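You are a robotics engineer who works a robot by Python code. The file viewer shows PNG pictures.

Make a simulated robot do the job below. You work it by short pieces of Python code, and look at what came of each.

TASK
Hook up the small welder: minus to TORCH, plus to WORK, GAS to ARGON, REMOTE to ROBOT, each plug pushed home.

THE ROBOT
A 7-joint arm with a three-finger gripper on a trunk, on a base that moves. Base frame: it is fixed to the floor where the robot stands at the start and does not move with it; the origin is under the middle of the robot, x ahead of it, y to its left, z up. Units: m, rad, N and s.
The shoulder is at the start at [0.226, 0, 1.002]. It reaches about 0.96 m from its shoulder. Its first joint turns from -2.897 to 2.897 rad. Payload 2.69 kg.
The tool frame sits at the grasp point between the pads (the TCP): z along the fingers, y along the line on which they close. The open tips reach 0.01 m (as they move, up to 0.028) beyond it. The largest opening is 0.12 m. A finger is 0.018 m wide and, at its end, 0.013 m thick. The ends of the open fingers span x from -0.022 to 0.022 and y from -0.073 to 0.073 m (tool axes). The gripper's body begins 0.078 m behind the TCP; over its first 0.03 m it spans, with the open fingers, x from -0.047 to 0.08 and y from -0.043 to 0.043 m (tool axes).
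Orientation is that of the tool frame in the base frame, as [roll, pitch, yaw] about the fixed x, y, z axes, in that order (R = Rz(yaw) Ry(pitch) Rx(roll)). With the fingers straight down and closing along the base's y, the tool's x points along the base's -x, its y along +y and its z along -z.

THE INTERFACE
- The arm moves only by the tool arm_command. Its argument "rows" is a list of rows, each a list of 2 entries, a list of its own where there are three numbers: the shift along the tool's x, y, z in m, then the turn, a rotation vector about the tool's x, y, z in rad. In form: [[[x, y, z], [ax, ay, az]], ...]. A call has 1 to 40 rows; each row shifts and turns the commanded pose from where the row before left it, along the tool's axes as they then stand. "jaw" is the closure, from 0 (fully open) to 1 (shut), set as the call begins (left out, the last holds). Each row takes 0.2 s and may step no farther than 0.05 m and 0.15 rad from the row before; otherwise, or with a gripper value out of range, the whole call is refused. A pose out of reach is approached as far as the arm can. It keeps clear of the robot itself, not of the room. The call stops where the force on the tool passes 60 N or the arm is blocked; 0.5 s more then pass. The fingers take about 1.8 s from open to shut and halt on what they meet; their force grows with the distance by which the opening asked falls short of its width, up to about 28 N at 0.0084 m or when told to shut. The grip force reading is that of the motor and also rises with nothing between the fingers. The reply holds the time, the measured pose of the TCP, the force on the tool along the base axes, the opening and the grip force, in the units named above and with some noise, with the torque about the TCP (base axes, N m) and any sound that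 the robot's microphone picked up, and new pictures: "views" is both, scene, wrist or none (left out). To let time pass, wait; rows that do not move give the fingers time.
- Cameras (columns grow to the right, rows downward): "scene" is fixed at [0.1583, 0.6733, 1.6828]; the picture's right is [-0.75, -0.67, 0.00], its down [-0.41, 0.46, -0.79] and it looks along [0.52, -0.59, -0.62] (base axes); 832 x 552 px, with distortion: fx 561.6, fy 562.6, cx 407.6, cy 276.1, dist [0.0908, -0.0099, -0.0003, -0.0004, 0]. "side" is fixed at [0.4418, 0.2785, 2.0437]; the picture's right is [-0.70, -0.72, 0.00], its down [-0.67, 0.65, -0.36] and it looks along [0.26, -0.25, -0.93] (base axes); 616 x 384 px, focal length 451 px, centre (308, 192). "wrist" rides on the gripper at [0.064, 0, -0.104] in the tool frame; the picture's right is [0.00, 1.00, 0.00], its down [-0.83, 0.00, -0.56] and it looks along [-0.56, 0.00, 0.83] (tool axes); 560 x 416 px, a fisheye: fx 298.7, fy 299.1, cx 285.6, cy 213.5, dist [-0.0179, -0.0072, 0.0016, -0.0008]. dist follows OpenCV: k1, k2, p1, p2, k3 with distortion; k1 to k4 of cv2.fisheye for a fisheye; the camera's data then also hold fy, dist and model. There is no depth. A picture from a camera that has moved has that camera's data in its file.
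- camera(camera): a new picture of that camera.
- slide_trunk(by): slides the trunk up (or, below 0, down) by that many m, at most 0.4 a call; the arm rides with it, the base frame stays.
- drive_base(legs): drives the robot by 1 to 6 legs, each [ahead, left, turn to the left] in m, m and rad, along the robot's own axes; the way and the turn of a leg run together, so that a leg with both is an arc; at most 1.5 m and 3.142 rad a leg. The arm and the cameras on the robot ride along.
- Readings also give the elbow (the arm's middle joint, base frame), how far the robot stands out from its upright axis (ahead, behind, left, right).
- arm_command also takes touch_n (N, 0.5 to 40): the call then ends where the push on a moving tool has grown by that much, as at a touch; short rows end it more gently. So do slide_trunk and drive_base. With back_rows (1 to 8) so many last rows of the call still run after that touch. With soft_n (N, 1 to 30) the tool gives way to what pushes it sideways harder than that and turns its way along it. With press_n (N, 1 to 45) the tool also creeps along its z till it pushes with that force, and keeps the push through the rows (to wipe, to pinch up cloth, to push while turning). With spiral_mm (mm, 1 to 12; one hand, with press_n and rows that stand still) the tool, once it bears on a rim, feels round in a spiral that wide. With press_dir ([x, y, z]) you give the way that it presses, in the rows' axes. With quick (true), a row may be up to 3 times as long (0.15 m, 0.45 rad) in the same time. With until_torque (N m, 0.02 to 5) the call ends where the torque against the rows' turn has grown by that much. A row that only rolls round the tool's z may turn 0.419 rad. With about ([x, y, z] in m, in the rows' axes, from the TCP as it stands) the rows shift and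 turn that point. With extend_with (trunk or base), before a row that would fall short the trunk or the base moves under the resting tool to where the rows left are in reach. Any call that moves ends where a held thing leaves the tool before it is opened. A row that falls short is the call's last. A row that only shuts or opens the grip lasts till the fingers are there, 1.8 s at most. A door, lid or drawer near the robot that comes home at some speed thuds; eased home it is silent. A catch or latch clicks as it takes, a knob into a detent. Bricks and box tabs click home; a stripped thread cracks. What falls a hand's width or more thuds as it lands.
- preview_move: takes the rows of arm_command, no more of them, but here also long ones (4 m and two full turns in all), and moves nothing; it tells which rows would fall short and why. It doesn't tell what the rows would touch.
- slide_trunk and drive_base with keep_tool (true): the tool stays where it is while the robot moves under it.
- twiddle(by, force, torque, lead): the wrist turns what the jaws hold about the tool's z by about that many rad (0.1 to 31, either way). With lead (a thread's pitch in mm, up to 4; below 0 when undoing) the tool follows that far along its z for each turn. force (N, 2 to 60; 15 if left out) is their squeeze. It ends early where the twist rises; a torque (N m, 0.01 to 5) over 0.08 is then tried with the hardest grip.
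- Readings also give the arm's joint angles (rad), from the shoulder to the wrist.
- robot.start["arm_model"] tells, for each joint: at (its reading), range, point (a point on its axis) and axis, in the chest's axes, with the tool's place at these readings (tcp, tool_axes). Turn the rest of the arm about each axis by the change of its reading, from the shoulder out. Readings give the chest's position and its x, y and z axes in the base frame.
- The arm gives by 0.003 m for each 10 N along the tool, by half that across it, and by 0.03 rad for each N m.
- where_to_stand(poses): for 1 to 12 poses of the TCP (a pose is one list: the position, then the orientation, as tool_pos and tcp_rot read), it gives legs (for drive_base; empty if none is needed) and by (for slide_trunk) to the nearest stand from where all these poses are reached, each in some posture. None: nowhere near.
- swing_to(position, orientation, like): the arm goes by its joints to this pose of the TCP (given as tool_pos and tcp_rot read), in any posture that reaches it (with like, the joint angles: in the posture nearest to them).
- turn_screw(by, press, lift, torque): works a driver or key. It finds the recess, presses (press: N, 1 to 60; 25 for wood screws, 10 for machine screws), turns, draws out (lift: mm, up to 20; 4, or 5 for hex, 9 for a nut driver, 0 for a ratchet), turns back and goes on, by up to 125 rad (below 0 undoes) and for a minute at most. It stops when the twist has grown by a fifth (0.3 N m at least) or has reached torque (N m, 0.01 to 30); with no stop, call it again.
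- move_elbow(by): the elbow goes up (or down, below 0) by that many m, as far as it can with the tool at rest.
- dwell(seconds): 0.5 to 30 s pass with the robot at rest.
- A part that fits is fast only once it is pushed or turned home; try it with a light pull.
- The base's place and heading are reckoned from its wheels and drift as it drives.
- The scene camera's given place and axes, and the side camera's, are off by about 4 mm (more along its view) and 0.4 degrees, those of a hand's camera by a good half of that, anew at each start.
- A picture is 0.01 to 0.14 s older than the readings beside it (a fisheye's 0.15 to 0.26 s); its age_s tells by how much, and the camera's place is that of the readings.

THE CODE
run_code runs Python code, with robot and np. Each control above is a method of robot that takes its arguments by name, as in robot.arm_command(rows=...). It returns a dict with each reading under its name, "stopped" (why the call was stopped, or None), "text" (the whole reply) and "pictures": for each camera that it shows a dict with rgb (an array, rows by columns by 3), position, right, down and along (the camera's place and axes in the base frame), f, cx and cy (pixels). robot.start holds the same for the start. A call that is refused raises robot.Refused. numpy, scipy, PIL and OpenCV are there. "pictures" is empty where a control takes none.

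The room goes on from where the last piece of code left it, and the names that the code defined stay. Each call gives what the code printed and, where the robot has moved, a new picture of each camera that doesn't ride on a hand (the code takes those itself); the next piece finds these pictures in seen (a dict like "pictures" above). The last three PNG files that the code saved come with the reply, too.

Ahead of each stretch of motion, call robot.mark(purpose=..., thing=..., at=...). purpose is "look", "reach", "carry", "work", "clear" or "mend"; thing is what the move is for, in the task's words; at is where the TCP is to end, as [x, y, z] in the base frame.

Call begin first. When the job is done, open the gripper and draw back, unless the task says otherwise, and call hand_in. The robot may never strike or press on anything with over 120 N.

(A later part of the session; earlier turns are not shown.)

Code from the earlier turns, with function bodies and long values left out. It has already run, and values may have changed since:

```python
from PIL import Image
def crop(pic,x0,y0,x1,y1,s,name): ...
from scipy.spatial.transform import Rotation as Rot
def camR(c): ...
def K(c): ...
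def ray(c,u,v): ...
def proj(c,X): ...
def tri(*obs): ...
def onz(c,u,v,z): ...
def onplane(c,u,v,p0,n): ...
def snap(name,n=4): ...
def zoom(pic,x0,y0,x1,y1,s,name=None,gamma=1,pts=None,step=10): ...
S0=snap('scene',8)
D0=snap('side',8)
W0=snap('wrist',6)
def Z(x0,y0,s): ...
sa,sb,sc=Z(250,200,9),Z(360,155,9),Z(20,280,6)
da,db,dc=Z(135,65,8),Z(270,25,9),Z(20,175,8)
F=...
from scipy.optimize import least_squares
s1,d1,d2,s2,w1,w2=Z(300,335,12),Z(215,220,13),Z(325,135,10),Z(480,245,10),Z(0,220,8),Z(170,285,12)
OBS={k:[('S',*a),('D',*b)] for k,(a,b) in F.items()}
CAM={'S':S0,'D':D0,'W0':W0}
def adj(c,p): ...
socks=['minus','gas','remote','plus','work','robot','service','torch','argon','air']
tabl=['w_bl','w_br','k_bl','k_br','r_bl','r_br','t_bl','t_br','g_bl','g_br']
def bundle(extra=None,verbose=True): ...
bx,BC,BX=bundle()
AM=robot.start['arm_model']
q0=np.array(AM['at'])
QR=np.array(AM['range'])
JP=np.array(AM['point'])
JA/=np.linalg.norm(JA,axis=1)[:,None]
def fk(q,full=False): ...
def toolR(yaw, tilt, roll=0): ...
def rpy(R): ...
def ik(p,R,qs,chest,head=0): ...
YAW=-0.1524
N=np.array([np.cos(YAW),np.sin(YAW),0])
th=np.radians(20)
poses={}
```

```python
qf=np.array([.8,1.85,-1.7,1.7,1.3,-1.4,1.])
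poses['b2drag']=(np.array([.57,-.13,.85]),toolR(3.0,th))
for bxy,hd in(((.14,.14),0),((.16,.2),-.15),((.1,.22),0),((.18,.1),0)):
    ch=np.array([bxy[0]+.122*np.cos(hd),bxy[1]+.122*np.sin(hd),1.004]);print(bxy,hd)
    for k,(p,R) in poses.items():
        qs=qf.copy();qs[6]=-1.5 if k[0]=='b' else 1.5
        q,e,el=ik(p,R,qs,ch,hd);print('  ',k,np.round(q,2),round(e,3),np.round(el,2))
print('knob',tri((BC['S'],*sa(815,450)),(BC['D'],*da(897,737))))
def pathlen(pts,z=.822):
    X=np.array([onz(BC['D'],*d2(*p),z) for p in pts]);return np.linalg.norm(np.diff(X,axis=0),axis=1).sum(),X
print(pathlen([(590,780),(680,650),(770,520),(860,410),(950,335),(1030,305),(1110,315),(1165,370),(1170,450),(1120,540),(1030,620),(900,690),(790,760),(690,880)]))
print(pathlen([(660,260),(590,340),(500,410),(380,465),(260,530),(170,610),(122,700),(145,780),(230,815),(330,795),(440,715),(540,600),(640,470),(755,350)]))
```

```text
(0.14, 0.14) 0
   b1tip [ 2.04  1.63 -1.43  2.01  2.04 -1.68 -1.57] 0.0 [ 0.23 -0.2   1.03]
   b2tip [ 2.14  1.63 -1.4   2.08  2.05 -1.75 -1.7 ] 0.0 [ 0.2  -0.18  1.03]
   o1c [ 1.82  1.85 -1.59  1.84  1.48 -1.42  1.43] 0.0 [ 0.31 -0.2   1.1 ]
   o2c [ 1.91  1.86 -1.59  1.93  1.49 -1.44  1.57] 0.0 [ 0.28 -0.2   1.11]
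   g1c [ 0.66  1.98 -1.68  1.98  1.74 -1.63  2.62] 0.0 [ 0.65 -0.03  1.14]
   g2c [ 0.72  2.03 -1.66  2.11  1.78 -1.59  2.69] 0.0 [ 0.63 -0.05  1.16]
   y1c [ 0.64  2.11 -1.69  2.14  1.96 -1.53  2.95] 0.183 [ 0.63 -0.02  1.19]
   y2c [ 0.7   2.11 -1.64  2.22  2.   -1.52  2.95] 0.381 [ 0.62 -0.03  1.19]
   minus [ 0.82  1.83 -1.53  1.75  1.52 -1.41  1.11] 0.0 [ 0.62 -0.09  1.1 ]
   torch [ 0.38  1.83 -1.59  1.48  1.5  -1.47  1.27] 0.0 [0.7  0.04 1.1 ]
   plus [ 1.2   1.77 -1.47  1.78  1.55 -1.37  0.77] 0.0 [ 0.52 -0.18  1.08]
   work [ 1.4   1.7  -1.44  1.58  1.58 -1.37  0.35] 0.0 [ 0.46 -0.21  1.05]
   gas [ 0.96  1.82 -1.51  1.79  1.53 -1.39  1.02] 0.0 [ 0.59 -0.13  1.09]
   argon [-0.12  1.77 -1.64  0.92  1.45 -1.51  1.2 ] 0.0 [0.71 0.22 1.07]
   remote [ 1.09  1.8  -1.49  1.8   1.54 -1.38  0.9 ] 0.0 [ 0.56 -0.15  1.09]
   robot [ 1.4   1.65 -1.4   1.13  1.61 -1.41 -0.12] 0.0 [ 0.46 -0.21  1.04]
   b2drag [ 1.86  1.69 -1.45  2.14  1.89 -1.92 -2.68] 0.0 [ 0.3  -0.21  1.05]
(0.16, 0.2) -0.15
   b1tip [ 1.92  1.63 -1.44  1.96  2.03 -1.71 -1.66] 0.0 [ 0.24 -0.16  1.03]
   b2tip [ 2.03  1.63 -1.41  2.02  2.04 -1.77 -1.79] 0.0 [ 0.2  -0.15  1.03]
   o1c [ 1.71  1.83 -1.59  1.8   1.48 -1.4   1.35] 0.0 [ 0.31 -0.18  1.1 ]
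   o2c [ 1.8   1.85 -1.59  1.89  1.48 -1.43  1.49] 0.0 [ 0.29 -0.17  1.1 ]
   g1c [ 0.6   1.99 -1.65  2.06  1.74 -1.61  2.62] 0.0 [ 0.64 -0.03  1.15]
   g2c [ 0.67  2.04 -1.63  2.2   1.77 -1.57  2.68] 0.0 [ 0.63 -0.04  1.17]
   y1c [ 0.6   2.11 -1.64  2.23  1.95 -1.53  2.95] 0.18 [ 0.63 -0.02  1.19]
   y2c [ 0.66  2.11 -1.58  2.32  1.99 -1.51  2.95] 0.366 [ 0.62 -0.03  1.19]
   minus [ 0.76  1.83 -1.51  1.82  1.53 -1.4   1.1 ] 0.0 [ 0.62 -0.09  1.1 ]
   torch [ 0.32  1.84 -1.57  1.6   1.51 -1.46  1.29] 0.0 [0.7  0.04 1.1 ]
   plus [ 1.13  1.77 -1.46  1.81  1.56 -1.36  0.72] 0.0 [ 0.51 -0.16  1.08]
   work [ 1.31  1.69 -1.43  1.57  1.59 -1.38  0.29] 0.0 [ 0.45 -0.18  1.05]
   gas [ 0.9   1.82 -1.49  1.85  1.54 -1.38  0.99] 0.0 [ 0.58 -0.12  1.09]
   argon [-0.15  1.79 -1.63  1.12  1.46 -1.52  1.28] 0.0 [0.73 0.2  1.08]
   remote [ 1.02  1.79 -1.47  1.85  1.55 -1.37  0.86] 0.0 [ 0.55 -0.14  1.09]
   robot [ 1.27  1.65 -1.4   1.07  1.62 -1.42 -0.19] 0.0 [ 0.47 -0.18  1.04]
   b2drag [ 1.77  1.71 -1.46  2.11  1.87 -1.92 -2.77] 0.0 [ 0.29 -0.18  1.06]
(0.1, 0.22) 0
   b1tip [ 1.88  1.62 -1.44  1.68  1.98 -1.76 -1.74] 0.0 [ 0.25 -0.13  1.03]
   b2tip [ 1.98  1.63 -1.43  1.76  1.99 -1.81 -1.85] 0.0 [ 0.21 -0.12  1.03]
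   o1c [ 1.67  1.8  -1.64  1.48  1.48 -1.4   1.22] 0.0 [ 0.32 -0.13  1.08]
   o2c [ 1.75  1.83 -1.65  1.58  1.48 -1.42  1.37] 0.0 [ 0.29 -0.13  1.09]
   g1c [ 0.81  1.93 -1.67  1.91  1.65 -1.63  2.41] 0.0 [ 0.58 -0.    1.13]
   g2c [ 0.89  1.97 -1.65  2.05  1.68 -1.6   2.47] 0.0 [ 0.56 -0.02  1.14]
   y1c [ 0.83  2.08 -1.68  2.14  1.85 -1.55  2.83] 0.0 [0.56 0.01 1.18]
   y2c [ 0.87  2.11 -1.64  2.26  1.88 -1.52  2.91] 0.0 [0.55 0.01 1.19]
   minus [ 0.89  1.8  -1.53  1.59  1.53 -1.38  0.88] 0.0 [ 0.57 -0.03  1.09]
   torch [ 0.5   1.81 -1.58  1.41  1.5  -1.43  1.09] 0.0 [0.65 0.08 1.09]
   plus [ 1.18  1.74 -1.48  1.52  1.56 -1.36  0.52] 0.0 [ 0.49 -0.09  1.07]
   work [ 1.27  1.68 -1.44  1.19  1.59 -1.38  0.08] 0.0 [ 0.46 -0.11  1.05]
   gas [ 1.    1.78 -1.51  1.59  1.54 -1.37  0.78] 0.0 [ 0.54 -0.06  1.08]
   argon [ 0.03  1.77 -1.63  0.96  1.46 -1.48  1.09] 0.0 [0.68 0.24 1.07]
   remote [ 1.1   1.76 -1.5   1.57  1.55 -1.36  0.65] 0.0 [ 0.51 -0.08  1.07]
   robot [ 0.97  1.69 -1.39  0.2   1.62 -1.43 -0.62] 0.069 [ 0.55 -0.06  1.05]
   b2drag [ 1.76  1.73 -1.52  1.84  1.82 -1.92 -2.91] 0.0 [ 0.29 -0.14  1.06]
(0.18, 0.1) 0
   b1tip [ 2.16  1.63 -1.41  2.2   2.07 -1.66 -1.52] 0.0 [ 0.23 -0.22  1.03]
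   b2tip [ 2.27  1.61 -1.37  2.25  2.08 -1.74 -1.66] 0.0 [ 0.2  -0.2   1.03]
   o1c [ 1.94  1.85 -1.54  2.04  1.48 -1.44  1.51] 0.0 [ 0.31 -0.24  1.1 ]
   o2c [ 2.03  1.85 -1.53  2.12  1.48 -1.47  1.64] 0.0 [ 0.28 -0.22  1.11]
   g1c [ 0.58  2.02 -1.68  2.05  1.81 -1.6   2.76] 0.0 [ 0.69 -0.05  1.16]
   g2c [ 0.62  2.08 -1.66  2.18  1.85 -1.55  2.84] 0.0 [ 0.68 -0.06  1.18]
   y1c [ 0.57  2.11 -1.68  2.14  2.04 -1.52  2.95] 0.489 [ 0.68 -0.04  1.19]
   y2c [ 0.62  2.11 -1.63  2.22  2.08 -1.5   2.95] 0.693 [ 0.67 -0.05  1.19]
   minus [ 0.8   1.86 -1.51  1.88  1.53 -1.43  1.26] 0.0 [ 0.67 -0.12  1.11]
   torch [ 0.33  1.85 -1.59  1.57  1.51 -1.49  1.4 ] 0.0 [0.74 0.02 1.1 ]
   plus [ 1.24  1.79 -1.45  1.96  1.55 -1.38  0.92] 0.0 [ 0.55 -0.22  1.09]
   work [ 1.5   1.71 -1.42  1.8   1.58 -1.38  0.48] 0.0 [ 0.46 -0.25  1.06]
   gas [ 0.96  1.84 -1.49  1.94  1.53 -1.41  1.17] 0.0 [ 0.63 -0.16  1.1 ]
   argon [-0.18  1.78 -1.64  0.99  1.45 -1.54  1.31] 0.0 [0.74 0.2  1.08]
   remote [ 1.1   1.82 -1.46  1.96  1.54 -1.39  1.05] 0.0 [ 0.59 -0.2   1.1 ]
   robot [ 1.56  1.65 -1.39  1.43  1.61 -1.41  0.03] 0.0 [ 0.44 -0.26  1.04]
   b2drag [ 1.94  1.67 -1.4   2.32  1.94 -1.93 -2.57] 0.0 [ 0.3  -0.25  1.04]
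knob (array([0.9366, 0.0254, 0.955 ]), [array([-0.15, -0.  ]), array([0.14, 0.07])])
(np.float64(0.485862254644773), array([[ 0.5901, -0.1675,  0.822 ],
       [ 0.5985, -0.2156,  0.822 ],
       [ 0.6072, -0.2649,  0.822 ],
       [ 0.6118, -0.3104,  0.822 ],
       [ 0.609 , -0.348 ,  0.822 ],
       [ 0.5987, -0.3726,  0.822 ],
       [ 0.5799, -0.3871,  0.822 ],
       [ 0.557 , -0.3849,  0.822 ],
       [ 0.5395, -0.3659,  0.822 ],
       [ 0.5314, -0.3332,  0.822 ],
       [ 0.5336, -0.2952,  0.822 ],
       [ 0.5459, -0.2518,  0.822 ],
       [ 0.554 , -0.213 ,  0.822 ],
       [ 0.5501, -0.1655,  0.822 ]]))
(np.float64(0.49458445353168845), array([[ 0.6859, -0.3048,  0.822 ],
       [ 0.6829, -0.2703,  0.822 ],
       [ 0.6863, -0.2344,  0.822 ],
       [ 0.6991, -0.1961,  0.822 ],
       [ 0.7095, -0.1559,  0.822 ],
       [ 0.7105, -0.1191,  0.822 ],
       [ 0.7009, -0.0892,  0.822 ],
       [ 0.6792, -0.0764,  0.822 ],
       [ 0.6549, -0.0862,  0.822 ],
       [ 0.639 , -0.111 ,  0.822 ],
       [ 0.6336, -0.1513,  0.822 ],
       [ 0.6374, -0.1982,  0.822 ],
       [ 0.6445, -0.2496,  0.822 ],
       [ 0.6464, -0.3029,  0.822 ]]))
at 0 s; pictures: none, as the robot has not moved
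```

```python
LOG=[]
last=robot.start
def pose(r=None):
    r=r or last
    return np.array(r['tool_pos']),Rot.from_euler('xyz',r['tcp_rot']).as_matrix()
def ytr(R):
    # yaw, tilt of the tool in my terms
    y=R[:,1];yaw=np.arctan2(-y[0],y[1]);f=np.array([np.cos(yaw),np.sin(yaw),0])
    return yaw,np.arctan2(R[:,2]@f,-R[2,2]),np.arcsin(y[2])
def rep(r,full=False):
    global last
    last=r;LOG.append({k:v for k,v in r.items() if k!='pictures'})
    if full: print(r['text']);return r
    skip=('time_s','tool_pos','tcp_rot','ft_force','moment','gripper_width','grasp_force','joint angles','elbow','trunk travel','robot x','stands out','chest')
    print('t',r['time_s'],'p',r['tool_pos'],'ytr',np.round(ytr(pose(r)[1]),3),'F',r['ft_force'],'M',r['moment'],'w',r['gripper_width'],'g',r['grasp_force'],'q',r['joint angles'],'stopped',r['stopped'])
    for l in r['text'].split('\n'):
        if not l.startswith(skip): print('   >',l)
    return r
from scipy.interpolate import CubicSpline, PchipInterpolator
from scipy.spatial.transform import Slerp
def mkrows(way,v=.035,w=.11,start=None,ease=True):
    p0,R0=start or pose()
    Ps=np.array([p0]+[np.array(a,float) for a,b in way]);Rs=Rot.from_matrix([R0]+[b for a,b in way])
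    seg=np.array([max(np.linalg.norm(Ps[i+1]-Ps[i])/v,(Rs[i].inv()*Rs[i+1]).magnitude()/w,1e-3) for i in range(len(way))])
    s=np.r_[0,np.cumsum(seg)]
    n=max(1,int(np.ceil(s[-1]+(1 if ease and s[-1]>1 else 0))))
    wt=np.ones(n)
    if ease and n>2: wt[0]=wt[-1]=.5
    u=np.minimum(np.r_[0,np.cumsum(wt)]/wt.sum()*s[-1],s[-1])
    Pp=PchipInterpolator(s,Ps)(u);Rr=Slerp(s,Rs)(u)
    return [[Rr[i].inv().apply(Pp[i+1]-Pp[i]).tolist(),(Rr[i].inv()*Rr[i+1]).as_rotvec().tolist()] for i in range(n)]
def go(way,v=.035,w=.11,still=0,check=True,start=None,**kw):
    rows=mkrows(way,v,w,start)+[[[0,0,0],[0,0,0]]]*still
    return rep(robot.arm_command(rows=rows,**kw))
def prev(way,v=.035,w=.11):
    rows=mkrows(way,v,w);print(len(rows),robot.preview_move(rows=rows)['text'])
p=[.589,-.165,.96];R=toolR(1.625,np.radians(18))
qs=qf.copy();qs[6]=-1.2;qs[0]=1.5
q,e,el=ik(p,R,qs,np.array(last['chest position']));print(q,e,el)
robot.mark(purpose='reach',thing='black lead, plug for minus',at=p)
try:
    rep(robot.swing_to(position=p,orientation=rpy(R).tolist(),like=q.tolist()),True)
    W1=snap('wrist');zoom(W1,0,0,560,416,2,'a.png',step=50)
except robot.Refused as ex: print('refused',ex)
```

```text
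[ 1.5671  1.7895 -1.2444  1.9136  2.1883 -1.6746 -1.1574] 3.2455223228019145e-05 [ 0.261  -0.3488  1.0931]
time_s: 6.4
tool_pos: [0.5893, -0.1641, 0.9603]
tcp_rot: [3.14, 0.312, -1.512]
ft_force: [-0.2, 0.4, 0.3]
moment: [0.02, 0.02, -0.01]
gripper_width: 0.1199
grasp_force: 0.0
joint angles: [1.536, 1.714, -1.189, 1.911, 2.138, -1.747, -1.114]
elbow: [0.2699, -0.3525, 1.0653]
trunk travel left (down, up): [-0.579, 0.034]
robot x, y, heading: [0.0041, -0.0011, -0.002]
stands out: [0.672, 0.306, 0.306, 0.42]
chest position: [0.1263, -0.0, 1.0042]
chest axes: [[1.0, 0.0, 0.0], [0.0, 1.0, 0.0], [0.0, 0.0, 1.0]]
at 6 s; pictures: scene, side, a.png
```

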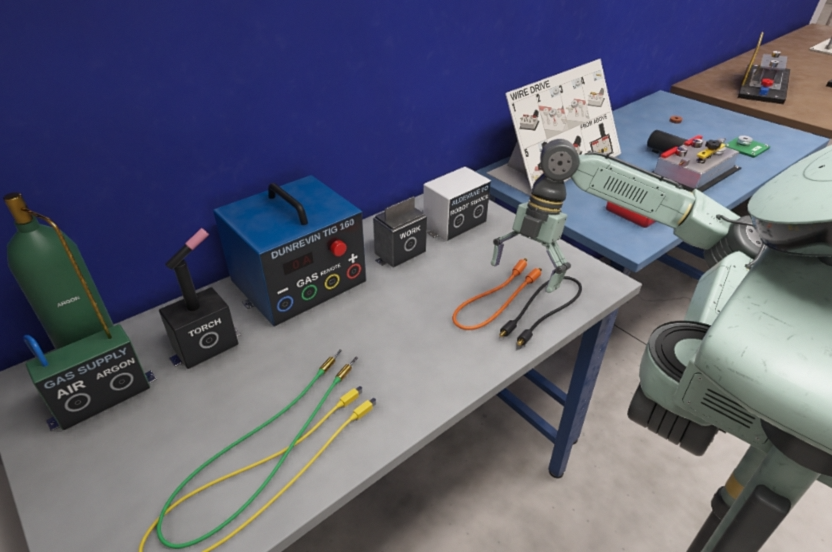

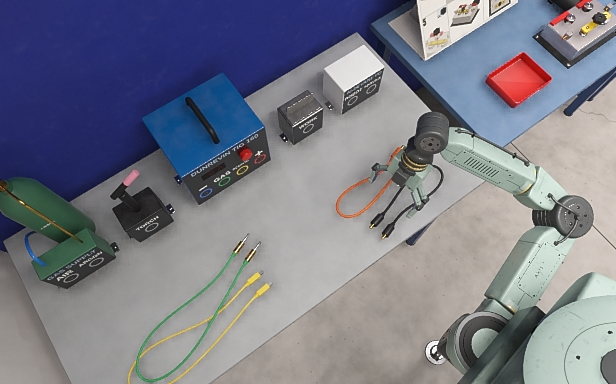

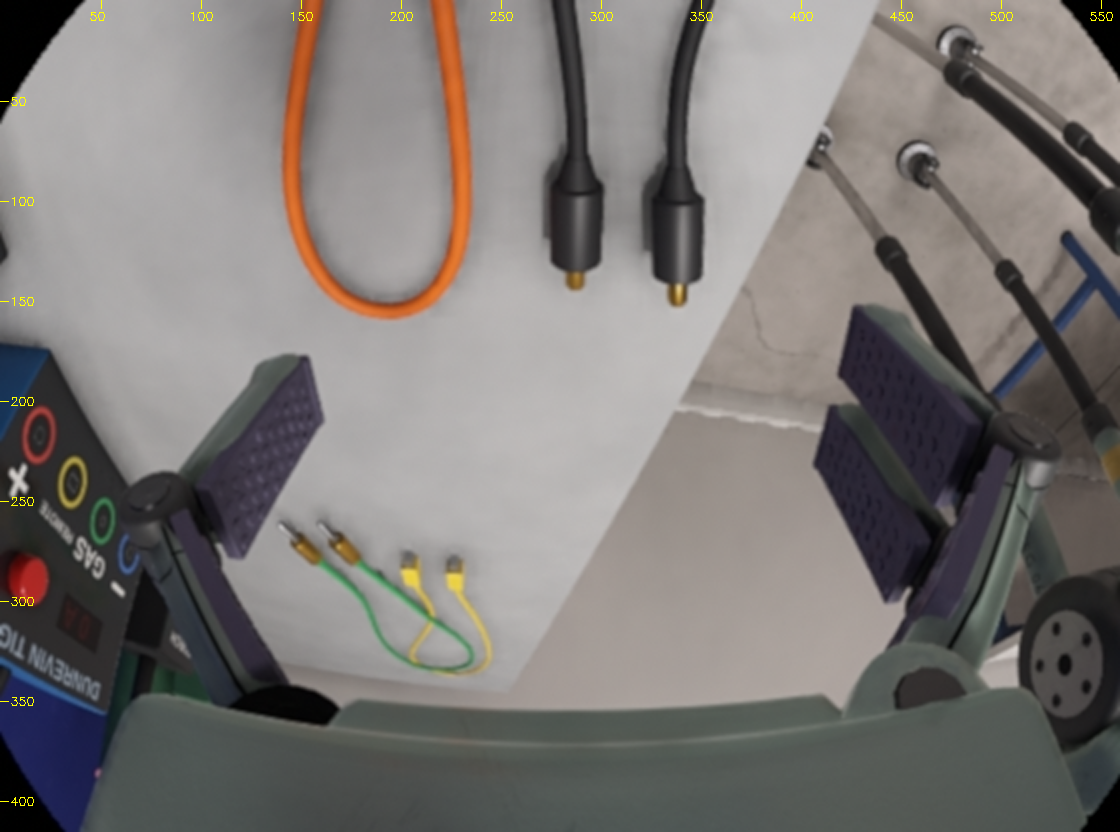

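```python
W1=snap('wrist',8);S1=snap('scene',8)
CAM['W1']=W1
p_,R_=pose()
print('cam in tool',R_.T@(W1['position']-p_),camR(W1)@R_)
p0_,R0_=pose(robot.start);print('cam in tool0',R0_.T@(W0['position']-p0_),camR(W0)@R0_)
c=adj(W1,bx[12:18])
pts=proj(c,list(BX.values()))
a=zoom(W1,260,65,365,165,8,None,.7,pts)
b=zoom(S1,490,305,540,355,16,None,.7,proj(BC['S'],list(BX.values())))
Image.fromarray(np.hstack([a,b])).save('a.png')
zoom(W1,0,165,90,310,9,'b.png',.7,pts)
zoom(W1,130,250,250,310,12,'c.png',.9,pts)
```

```text
cam in tool [ 0.0647  0.0009 -0.1048] [[ 0.0029  1.      0.0008]
 [-0.8298  0.0027 -0.558 ]
 [-0.558   0.001   0.8299]]
cam in tool0 [ 0.0639 -0.0024 -0.104 ] [[ 0.0062  1.      0.0011]
 [-0.831   0.0058 -0.5562]
 [-0.5562  0.0026  0.831 ]]
at 6 s; pictures: a.png, b.png, c.png
```

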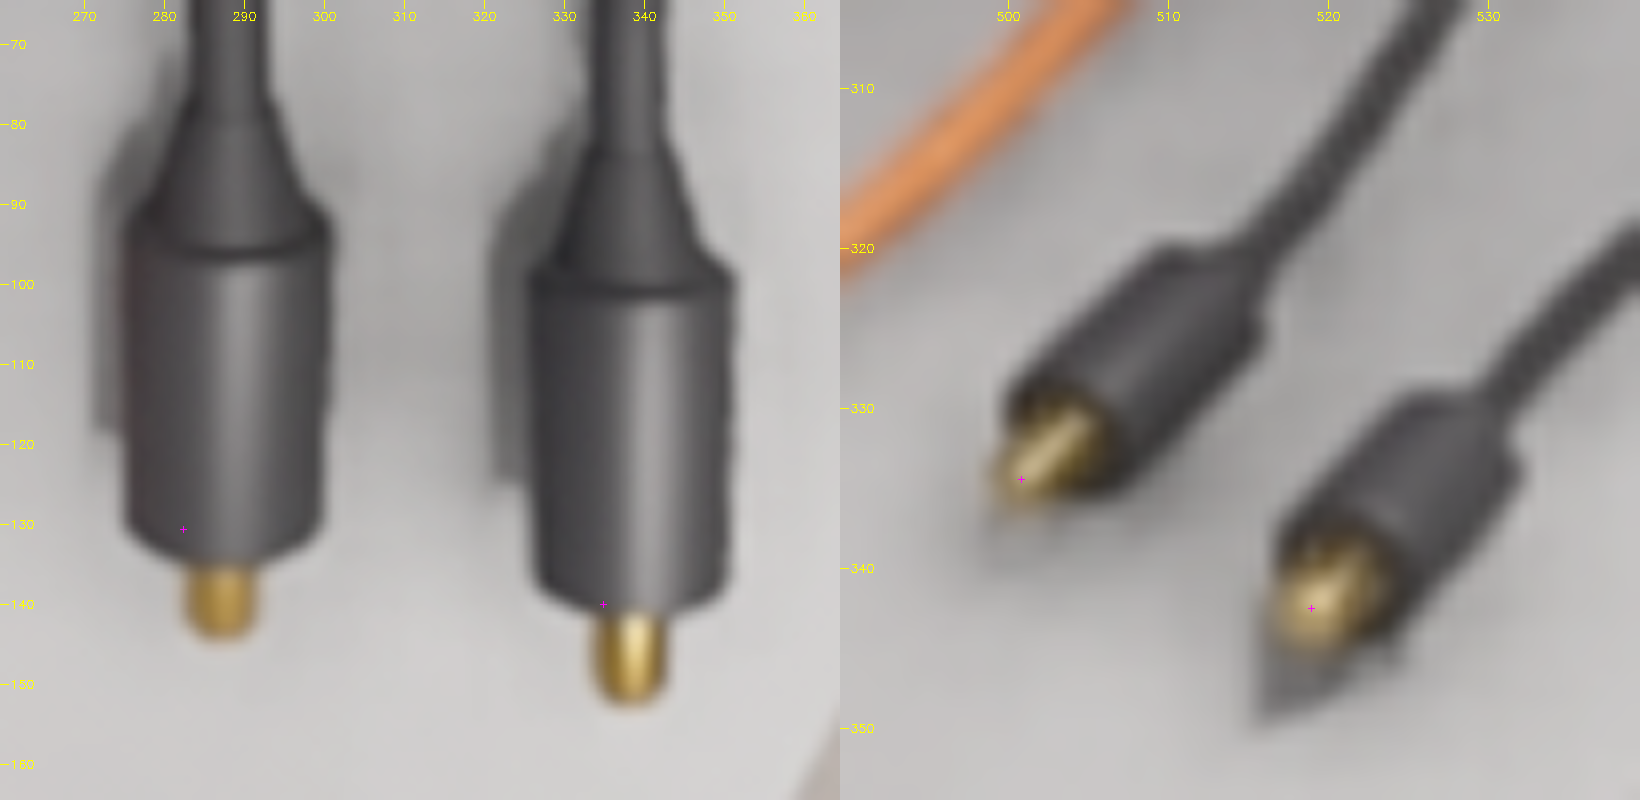

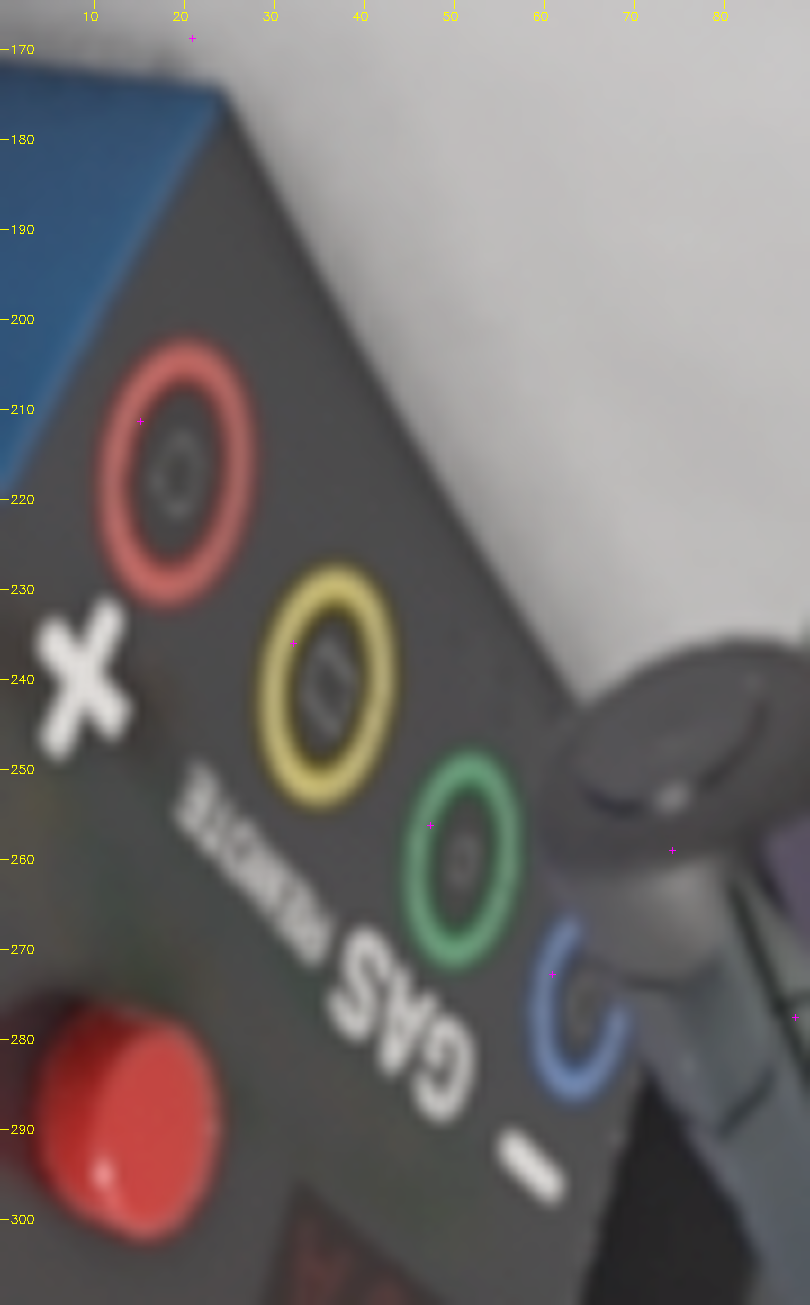

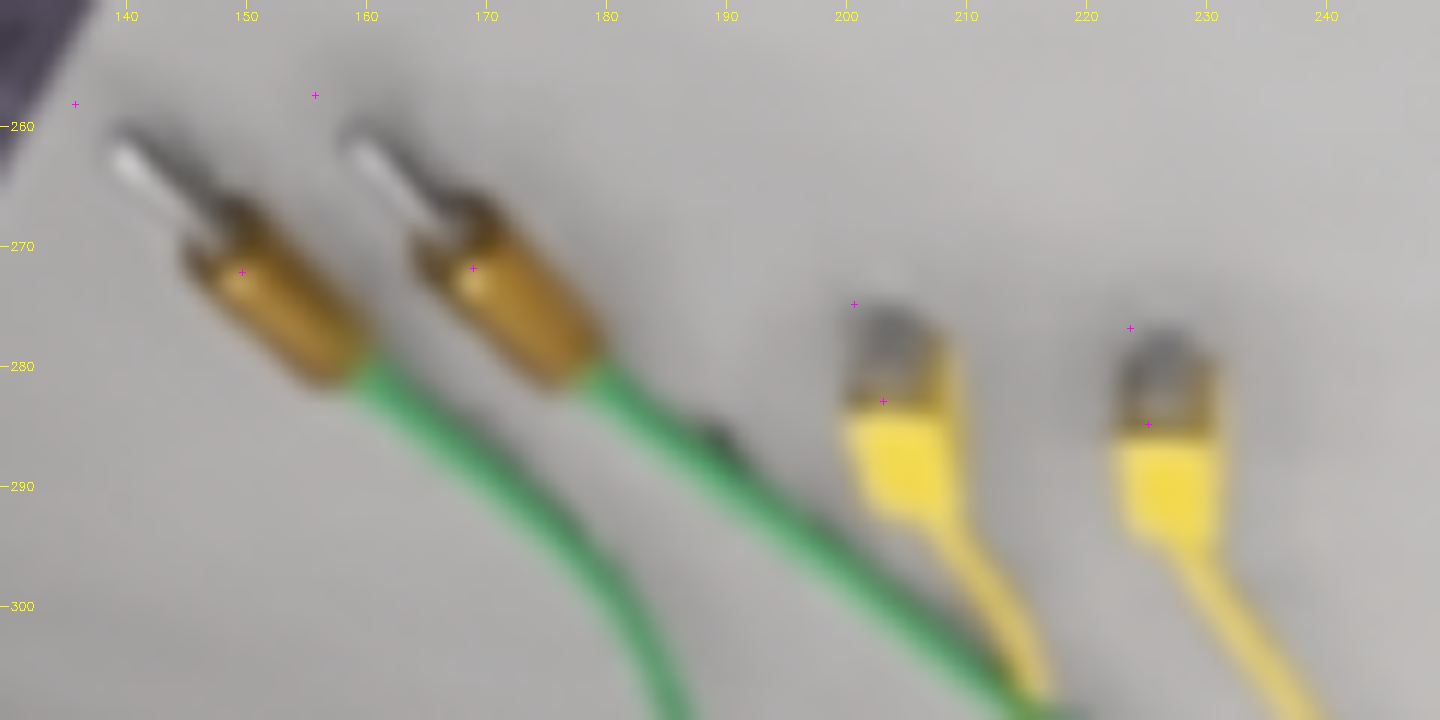

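```python
za,zb,zc=Z(260,65,8),Z(0,165,9),Z(130,250,12)
for k,uv in {'b1tip':za(221,622),'b2tip':za(630,692),'plus':zb(176,474),'remote':zb(327,688),'gas':zb(461,861),'minus':zb(581,1004),'w_br':zb(226,89),
 'g1tip':zc(122,147),'g2tip':zc(358,141),'g1c':zc(280,298),'g2c':zc(510,295),'y1c':zc(902,420),'y2c':zc(1168,443),'y1tip':zc(880,335),'y2tip':zc(1160,357)}.items(): OBS[k].append(('W1',*uv))
OBS['knob']=[('S',*sa(815,450)),('D',*da(897,737)),('W1',*zb(158,1130))]
from scipy.sparse import lil_matrix
def bundle(show=None,extra=None,shiftviews=()):
    names=[k for k in OBS if len(OBS[k])>1]
    WV=[k for k in CAM if k[0]=='W'];nv=len(WV);o0=25+6*nv
    X0=np.array([BX[k] if k in BX else tri(*[(CAM[c],u,v) for c,u,v in OBS[k]])[0] for k in names])
    Ls={cn:[(names.index(k),u,v,(.15 if cn[0]!='W' else .3) if k in socks else (.4 if cn[0]!='W' else .8)) for k in names for cc,u,v in OBS[k] if cc==cn] for cn in CAM}
    Ls={k:np.array(v) for k,v in Ls.items() if v}
    def unpack(x):
        cams={}
        for k,c in CAM.items():
            if k[0]=='S': cams[k]=adj(c,x[:6])
            elif k[0]=='D': cams[k]=adj(c,x[6:12])
            else:
                i=25+6*WV.index(k);cams[k]=adj(c,x[12:18]+x[i:i+6])
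            if k in shiftviews:
                Rz=Rot.from_euler('z',x[24]).as_matrix();c=cams[k]
                c['position']=Rz@c['position']+[x[22],x[23],0]
                for a in('right','down','along'): c[a]=Rz@c[a]
        return cams,x[o0:].reshape(-1,3)
    def res(x):
        cams,XA=unpack(x);r=[];X=dict(zip(names,XA))
        for cn,L in Ls.items():
            r+=list(((np.atleast_2d(proj(cams[cn],XA[L[:,0].astype(int)]))-L[:,1:3])/L[:,3:4]).ravel())
        for o,sp,sr in((0,.003,.005),(6,.003,.005),(12,.0018,.003)):
            r+=list(x[o:o+3]/[sp,sp,sp*1.7])+list(x[o+3:o+6]/sr)
        r+=list(x[22:25]/.01)+list((x[25:o0].reshape(-1,6)/([.0007]*3+[.001]*3)).ravel())
        r+=[(X[k][2]-x[18])/.001 for k in tabl]+[(X[k][2]-x[19])/.0003 for k in socks]
        n=np.array([np.cos(x[20]),np.sin(x[20]),0])
        r+=[(X[k]@n-x[21])/.0005 for k in socks]
        for a,b in(('w_bl','w_tl'),('w_br','w_tr'),('r_bl','r_tl'),('r_br','r_tr'),('g_bl','g_tl'),('g_br','g_tr')):
            r+=list((X[a]-X[b])[:2]/.0015)
        if extra: r+=extra(x,X)
        return np.array(r)
    x0=np.r_[bx[:22],np.zeros(3+6*nv),X0.ravel()]
    s=least_squares(res,x0,x_scale=.001,loss='soft_l1',f_scale=2)
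    cams,XA=unpack(s.x);X=dict(zip(names,XA))
    sd=np.sqrt(np.diag(np.linalg.inv(s.jac.T@s.jac)))
    print('cost',s.cost,len(s.fun)-len(s.x));print(s.x[:18].reshape(3,6));print('table,sock,yaw,d',s.x[18:22],sd[18:22],'shift',s.x[22:25])
    for i,k in enumerate(WV): print(k,s.x[25+6*i:31+6*i])
    for i,k in enumerate(names):
        if show is None or k in show: print(k,X[k],sd[o0+3*i:o0+3+3*i],[np.round(proj(cams[c],X[k])-[u,v],1).tolist() for c,u,v in OBS[k]])
    return s.x,cams,X
bx,BC,BX=bundle()
```

```text
cost 19.38663436989743 141
[[ 0.0015 -0.0007  0.0046 -0.0088 -0.0006  0.0002]
 [ 0.0008  0.0015  0.0004  0.0015 -0.0006  0.0029]
 [ 0.0007 -0.0004 -0.0031 -0.0041  0.0016  0.0013]]
table,sock,yaw,d [ 0.8247  0.8722 -0.1547  0.9309] [0.0026 0.0024 0.0027 0.0016] shift [-0. -0.  0.]
W0 [ 0.0002 -0.     -0.     -0.0001  0.0001  0.0002]
W1 [-0.0001 -0.     -0.0001 -0.0003  0.0001 -0.    ]
minus [0.9679 0.1641 0.8722] [0.0014 0.0014 0.0025] [[0.0, -0.0], [0.0, 0.1], [0.0, 0.1]]
gas [0.9584 0.1047 0.8722] [0.0014 0.0014 0.0025] [[0.0, -0.0], [-0.0, -0.0], [0.1, 0.0]]
remote [0.9491 0.0454 0.8723] [0.0014 0.0015 0.0024] [[-0.0, -0.0], [-0.0, 0.0], [0.0, -0.1]]
plus [ 0.9398 -0.0141  0.8723] [0.0014 0.0015 0.0024] [[0.0, -0.0], [-0.1, 0.0], [-0.0, -0.1]]
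w_bl [0.9747 0.1967 0.8246] [0.0017 0.0016 0.0028] [[-0.1, -0.1], [0.2, 0.0]]
w_br [ 0.9359 -0.0473  0.8246] [0.0016 0.0017 0.0026] [[0.1, 0.1], [-0.1, -0.2], [-0.3, 0.0]]
w_tl [0.9746 0.1964 1.0191] [0.0018 0.0016 0.0026] [[-0.3, -0.0], [0.4, 0.0]]
w_tr [ 0.9366 -0.0476  1.0193] [0.0018 0.0018 0.0027] [[-0.2, -0.1], [0.2, 0.3]]
work [ 0.9136 -0.183   0.8723] [0.0015 0.0018 0.0025] [[0.0, 0.0], [-0.0, -0.0]]
robot [ 0.8883 -0.3455  0.8722] [0.0018 0.0023 0.0025] [[0.1, -0.0], [-0.1, 0.0], [-0.1, -0.0]]
service [ 0.8771 -0.4166  0.8723] [0.0019 0.0025 0.0025] [[-0.1, 0.1], [0.1, -0.0], [0.0, -0.1]]
k_bl [ 0.923  -0.1302  0.8248] [0.0019 0.002  0.0028] [[-0.0, 0.1], [0.0, -0.0]]
k_br [ 0.9064 -0.2348  0.8249] [0.002  0.0023 0.0028] [[0.1, 0.2], [-0.1, -0.2]]
r_bl [ 0.8955 -0.3099  0.8248] [0.002  0.0024 0.0028] [[0.0, -0.0], [-0.2, 0.1], [0.1, 0.0]]
r_br [ 0.8721 -0.4534  0.8248] [0.0022 0.0029 0.0028] [[0.2, 0.2], [-0.2, -0.2], [-0.5, -0.1]]
r_tl [ 0.896  -0.309   0.9485] [0.002  0.0025 0.0028] [[-0.0, 0.2], [0.3, -0.2], [0.0, 0.4]]
r_tr [ 0.8716 -0.4539  0.9517] [0.0022 0.003  0.0029] [[-0.2, -0.1], [0.0, 0.1]]
r_tbl [ 0.9903 -0.3204  0.9528] [0.0027 0.0031 0.0035] [[0.1, 0.0], [-0.1, -0.0]]
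r_tbr [ 0.9665 -0.4653  0.9556] [0.0029 0.0037 0.0036] [[-0.1, -0.0], [0.1, 0.0]]
torch [0.994  0.3325 0.8722] [0.0015 0.0016 0.0025] [[-0.0, -0.0], [0.1, 0.0]]
argon [1.0193 0.4946 0.8723] [0.0018 0.0019 0.0025] [[-0.0, -0.0], [0.0, 0.0]]
air [1.0303 0.5658 0.8722] [0.0019 0.002  0.0025] [[0.0, -0.0], [-0.0, -0.0]]
t_bl [1.0041 0.3846 0.8247] [0.002  0.0018 0.0028] [[0.1, -0.0], [-0.2, 0.0]]
t_br [0.9872 0.2791 0.8246] [0.0019 0.0017 0.0028] [[0.1, -0.0], [-0.1, 0.0]]
g_bl [1.0378 0.6025 0.8247] [0.0022 0.0022 0.0028] [[0.2, 0.0], [-0.2, -0.1]]
g_br [1.0157 0.4573 0.8246] [0.002  0.0019 0.0028] [[-0.0, -0.1], [0.1, 0.1]]
g_tl [1.038  0.6018 0.9492] [0.0023 0.0022 0.0027] [[-0.1, -0.0], [0.1, 0.1]]
g_tr [1.0156 0.4572 0.9492] [0.0021 0.0019 0.0027] [[0.0, 0.0], [-0.1, -0.0]]
g1tip [0.8088 0.1529 0.831 ] [0.0014 0.0014 0.0027] [[0.2, 0.1], [-0.1, 0.1], [-0.5, 0.1]]
g2tip [0.7696 0.1452 0.8305] [0.0013 0.0013 0.0026] [[0.2, 0.2], [-0.1, -0.1], [0.1, 0.6], [-0.2, -0.0]]
g1c [0.7993 0.1979 0.831 ] [0.0014 0.0014 0.0027] [[0.2, 0.4], [-0.0, -0.3], [-0.0, 0.5], [-0.3, 0.4]]
g2c [0.76   0.1901 0.8307] [0.0013 0.0013 0.0026] [[0.2, 0.3], [0.1, -0.3], [0.6, 0.3], [-0.3, 0.3]]
y1c [0.7064 0.2254 0.8295] [0.0013 0.0013 0.0026] [[-0.2, 0.1], [0.1, -0.2], [-0.2, -0.2], [0.5, 0.2]]
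y2c [0.6668 0.2283 0.8293] [0.0012 0.0013 0.0026] [[-0.3, -0.0], [0.2, -0.1], [-0.1, -0.4], [0.3, 0.3]]
y1tip [0.7049 0.1959 0.8291] [0.0012 0.0013 0.0026] [[0.2, 0.0], [-0.3, -0.2], [0.1, 0.0], [0.3, 0.0]]
y2tip [0.6653 0.1984 0.8289] [0.0012 0.0013 0.0026] [[0.1, -0.0], [-0.2, -0.0], [0.2, -0.2], [-0.1, 0.1]]
o1tip [ 0.6861 -0.3565  0.8412] [0.002  0.0032 0.0036] [[0.1, 0.0], [-0.2, -0.0]]
o2tip [ 0.6408 -0.3516  0.8372] [0.0019 0.0032 0.0035] [[0.0, 0.0], [-0.0, -0.0]]
o1c [ 0.6797 -0.3238  0.8419] [0.002  0.0031 0.0035] [[-0.3, -0.0], [0.4, 0.1]]
o2c [ 0.6393 -0.3187  0.8383] [0.0019 0.0031 0.0035] [[-0.1, -0.0], [0.1, 0.0]]
b1tip [ 0.582  -0.0994  0.8378] [0.0012 0.0016 0.0023] [[0.1, -0.1], [0.0, 0.3], [0.3, 0.3], [-0.2, -0.2]]
b2tip [ 0.5376 -0.0985  0.8446] [0.0013 0.0016 0.0023] [[-0.1, -0.3], [0.0, 0.3], [0.0, -0.3], [-0.1, -0.1]]
knob [0.9301 0.0284 0.9606] [0.0015 0.0016 0.0024] [[-0.1, -0.0], [0.2, -0.0], [0.1, -0.0]]
at 6 s; pictures: none, as the robot has not moved
```

```python
R=toolR(1.625,np.radians(14));p=[.5845,-.142,.900]
robot.mark(purpose='reach',thing='black lead, plug for minus',at=[.5845,-.142,.858])
go([(p,R)],v=.012,jaw=.7)
W2=snap('wrist',8);S2=snap('scene',8);D2=snap('side',8)
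zoom(W2,0,0,560,416,2,'a.png',.8,step=50)
def toolpts(r,L):
    p,R=pose(r);return np.array(L)@R.T+p
box=[[x,y,z] for x in(-.047,.047) for y in(-.043,.043) for z in(-.078,-.108)]+[[0,0,0]]
a=zoom(S2,480,205,590,355,7,None,.7,proj(BC['S'],toolpts(last,box+[[x,y,.028] for x in(-.02,.02) for y in(-.018,.018)])))
b=zoom(S0,400,402,540,552,7,None,.7,proj(BC['S'],toolpts(robot.start,box)))
Image.fromarray(np.hstack([a,b])).save('b.png')
zoom(D2,350,140,450,250,9,'c.png',.7,proj(BC['D'],toolpts(last,box)))
```

```text
t 8.3 p [0.5839, -0.1438, 0.9008] ytr [ 1.625  0.25  -0.003] F [-0.2, -0.1, -0.2] M [0.02, 0.03, -0.01] w 0.0359 g 0.0 q [1.545, 1.672, -1.29, 2.058, 2.012, -1.644, -1.045] stopped None
   > joints allow a turn about the tool's z of: [1.571, -2.094]
at 8 s; pictures: scene, side, a.png, b.png, c.png
```

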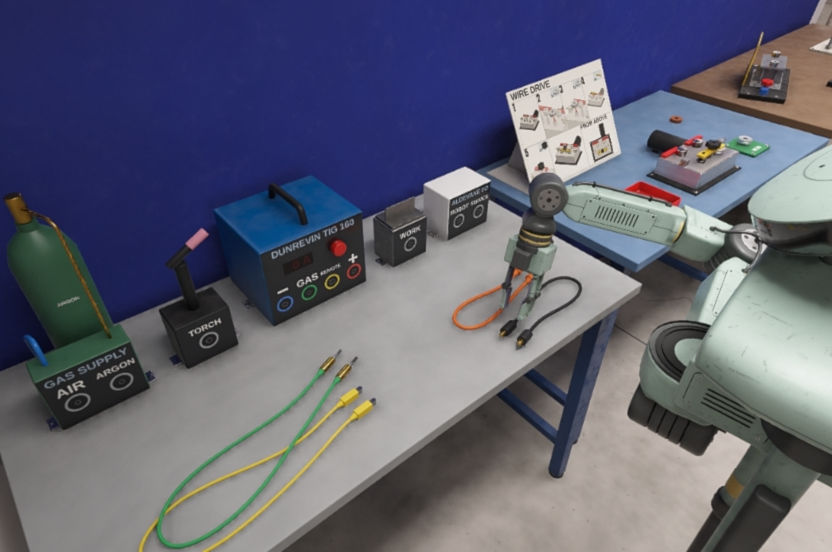

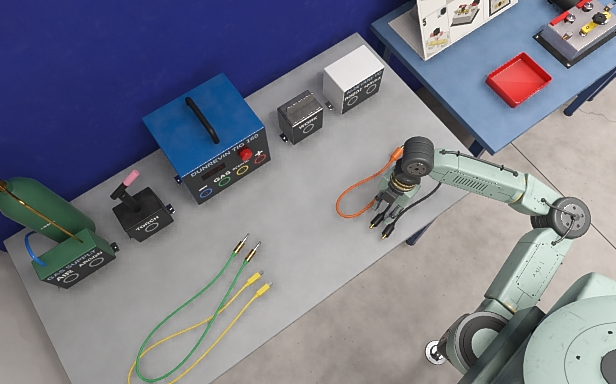

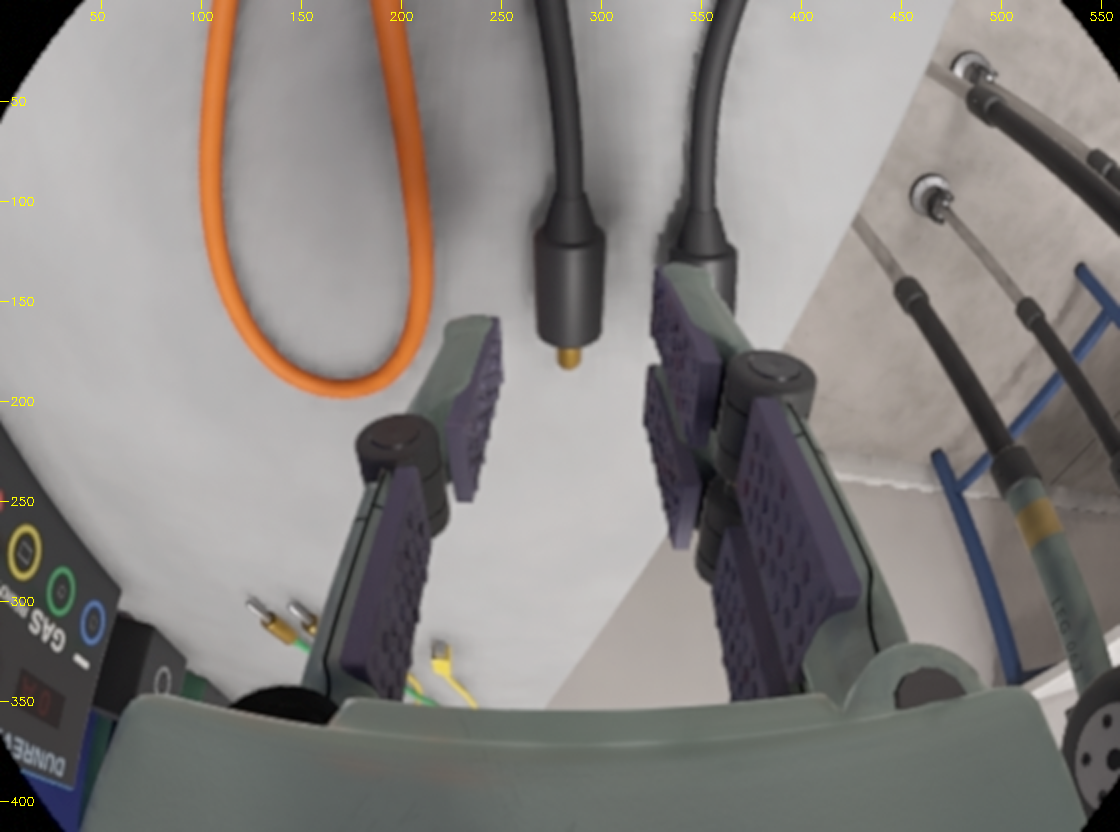

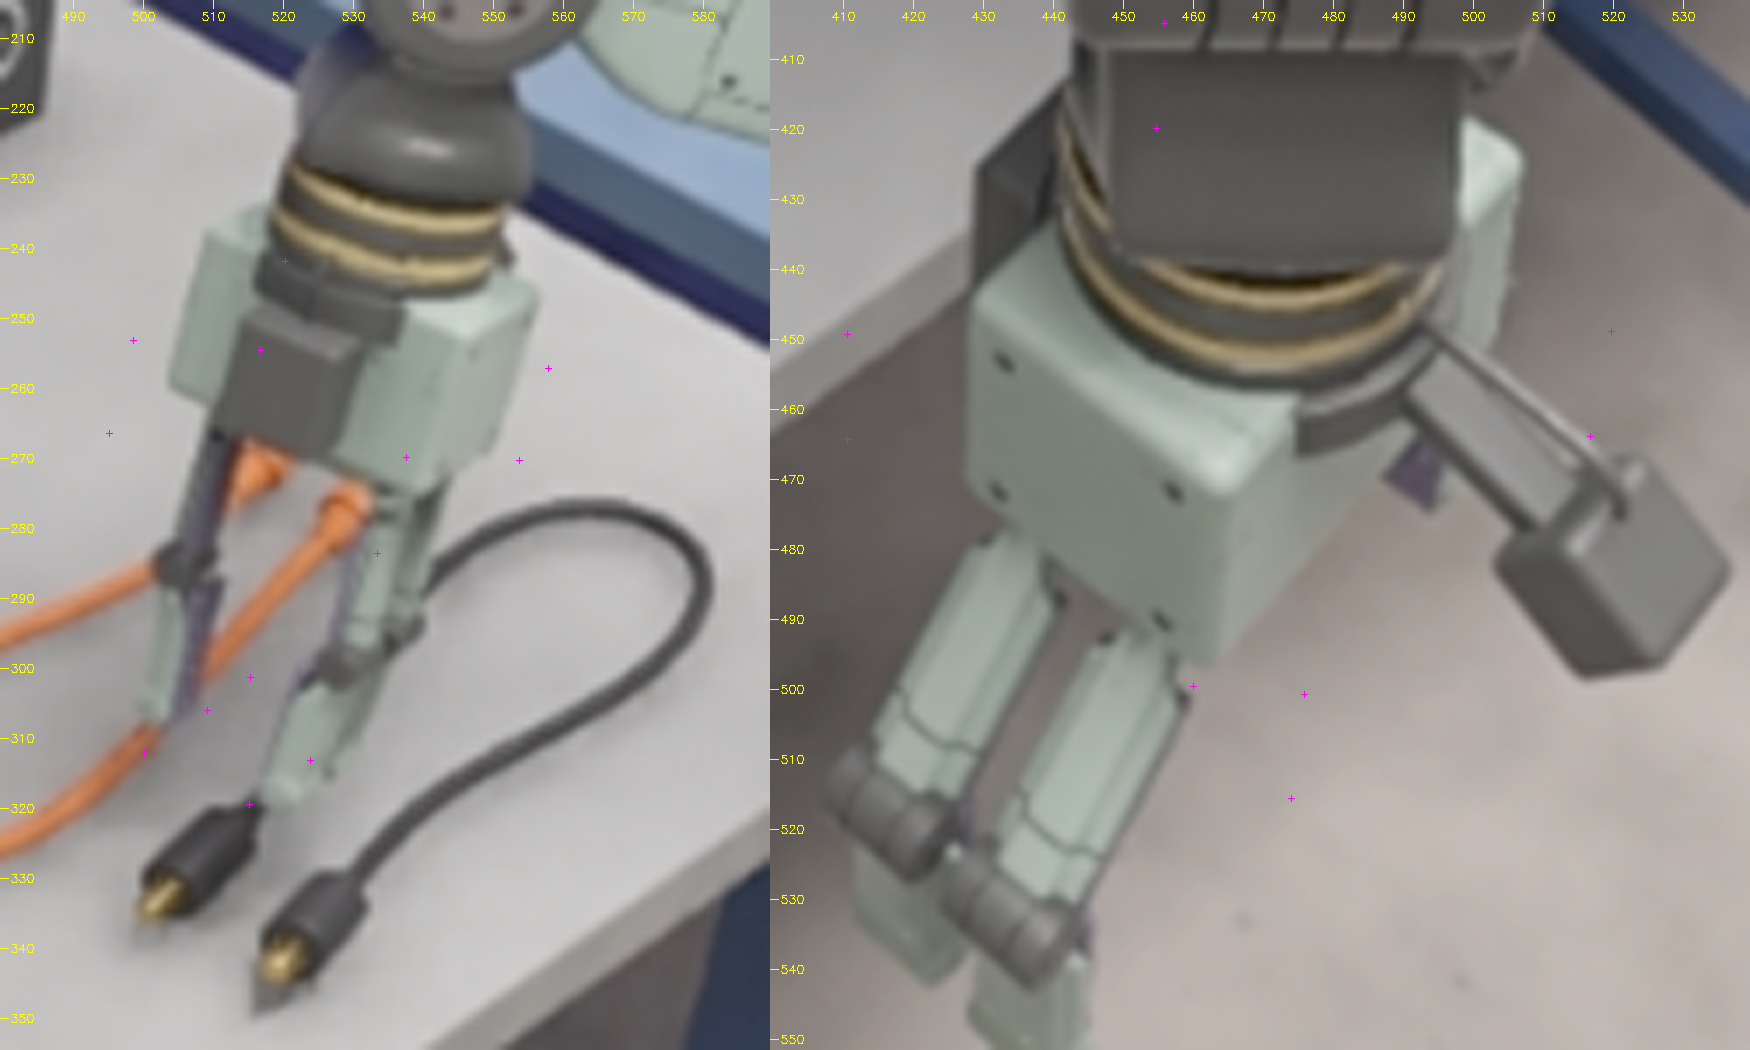

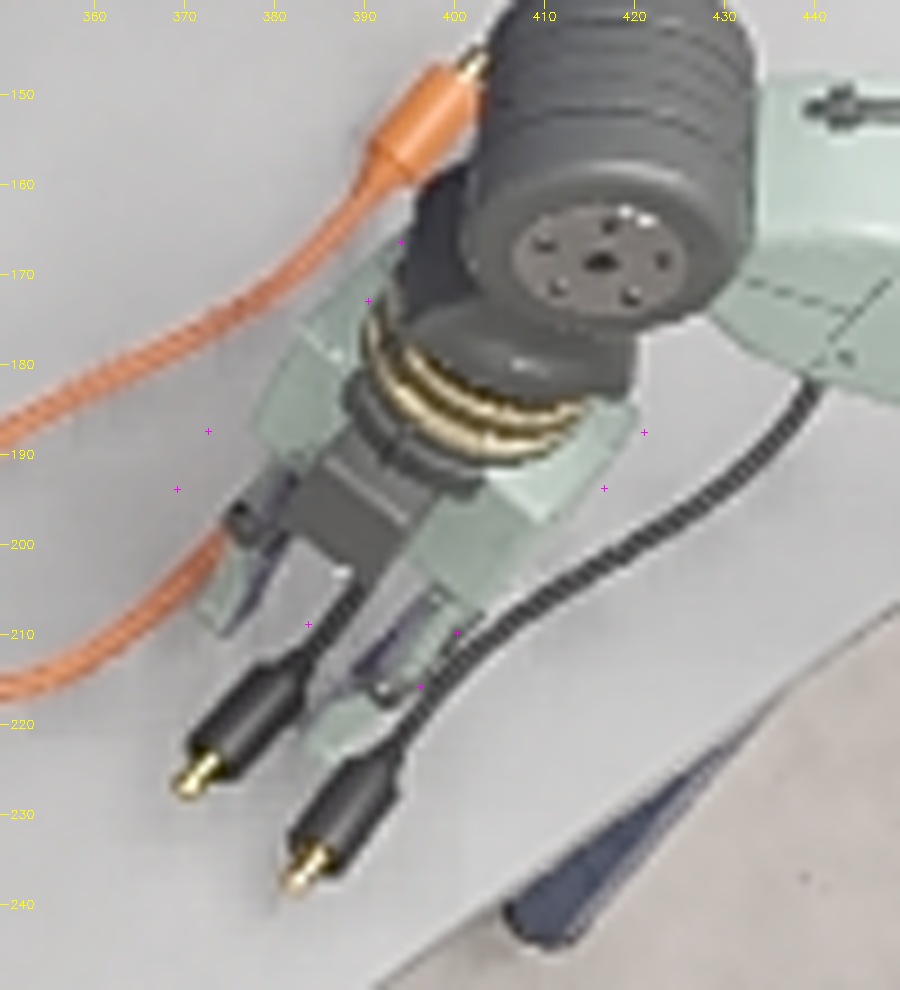

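```python
CAM['W2']=W2;R2read=last
p_,R_=pose();print('cam in tool',R_.T@(W2['position']-p_),camR(W2)@R_)
c=adj(W2,bx[12:18])
tp=[[x,y,.028] for x,y in((.009,-.018),(-.009,-.018),(.022,.018),(.004,.018),(-.004,.018),(-.022,.018))]
zoom(W2,205,85,380,230,8,'a.png',.7,np.r_[proj(c,list(BX.values())),proj(c,toolpts(last,tp))])
zoom(W2,0,250,170,355,9,'b.png',.7,proj(c,list(BX.values())))
```

```text
cam in tool [ 0.0638 -0.0001 -0.104 ] [[ 0.0051  0.9999  0.0021]
 [-0.8312  0.0054 -0.556 ]
 [-0.556   0.0011  0.8312]]
at 8 s; pictures: a.png, b.png
```

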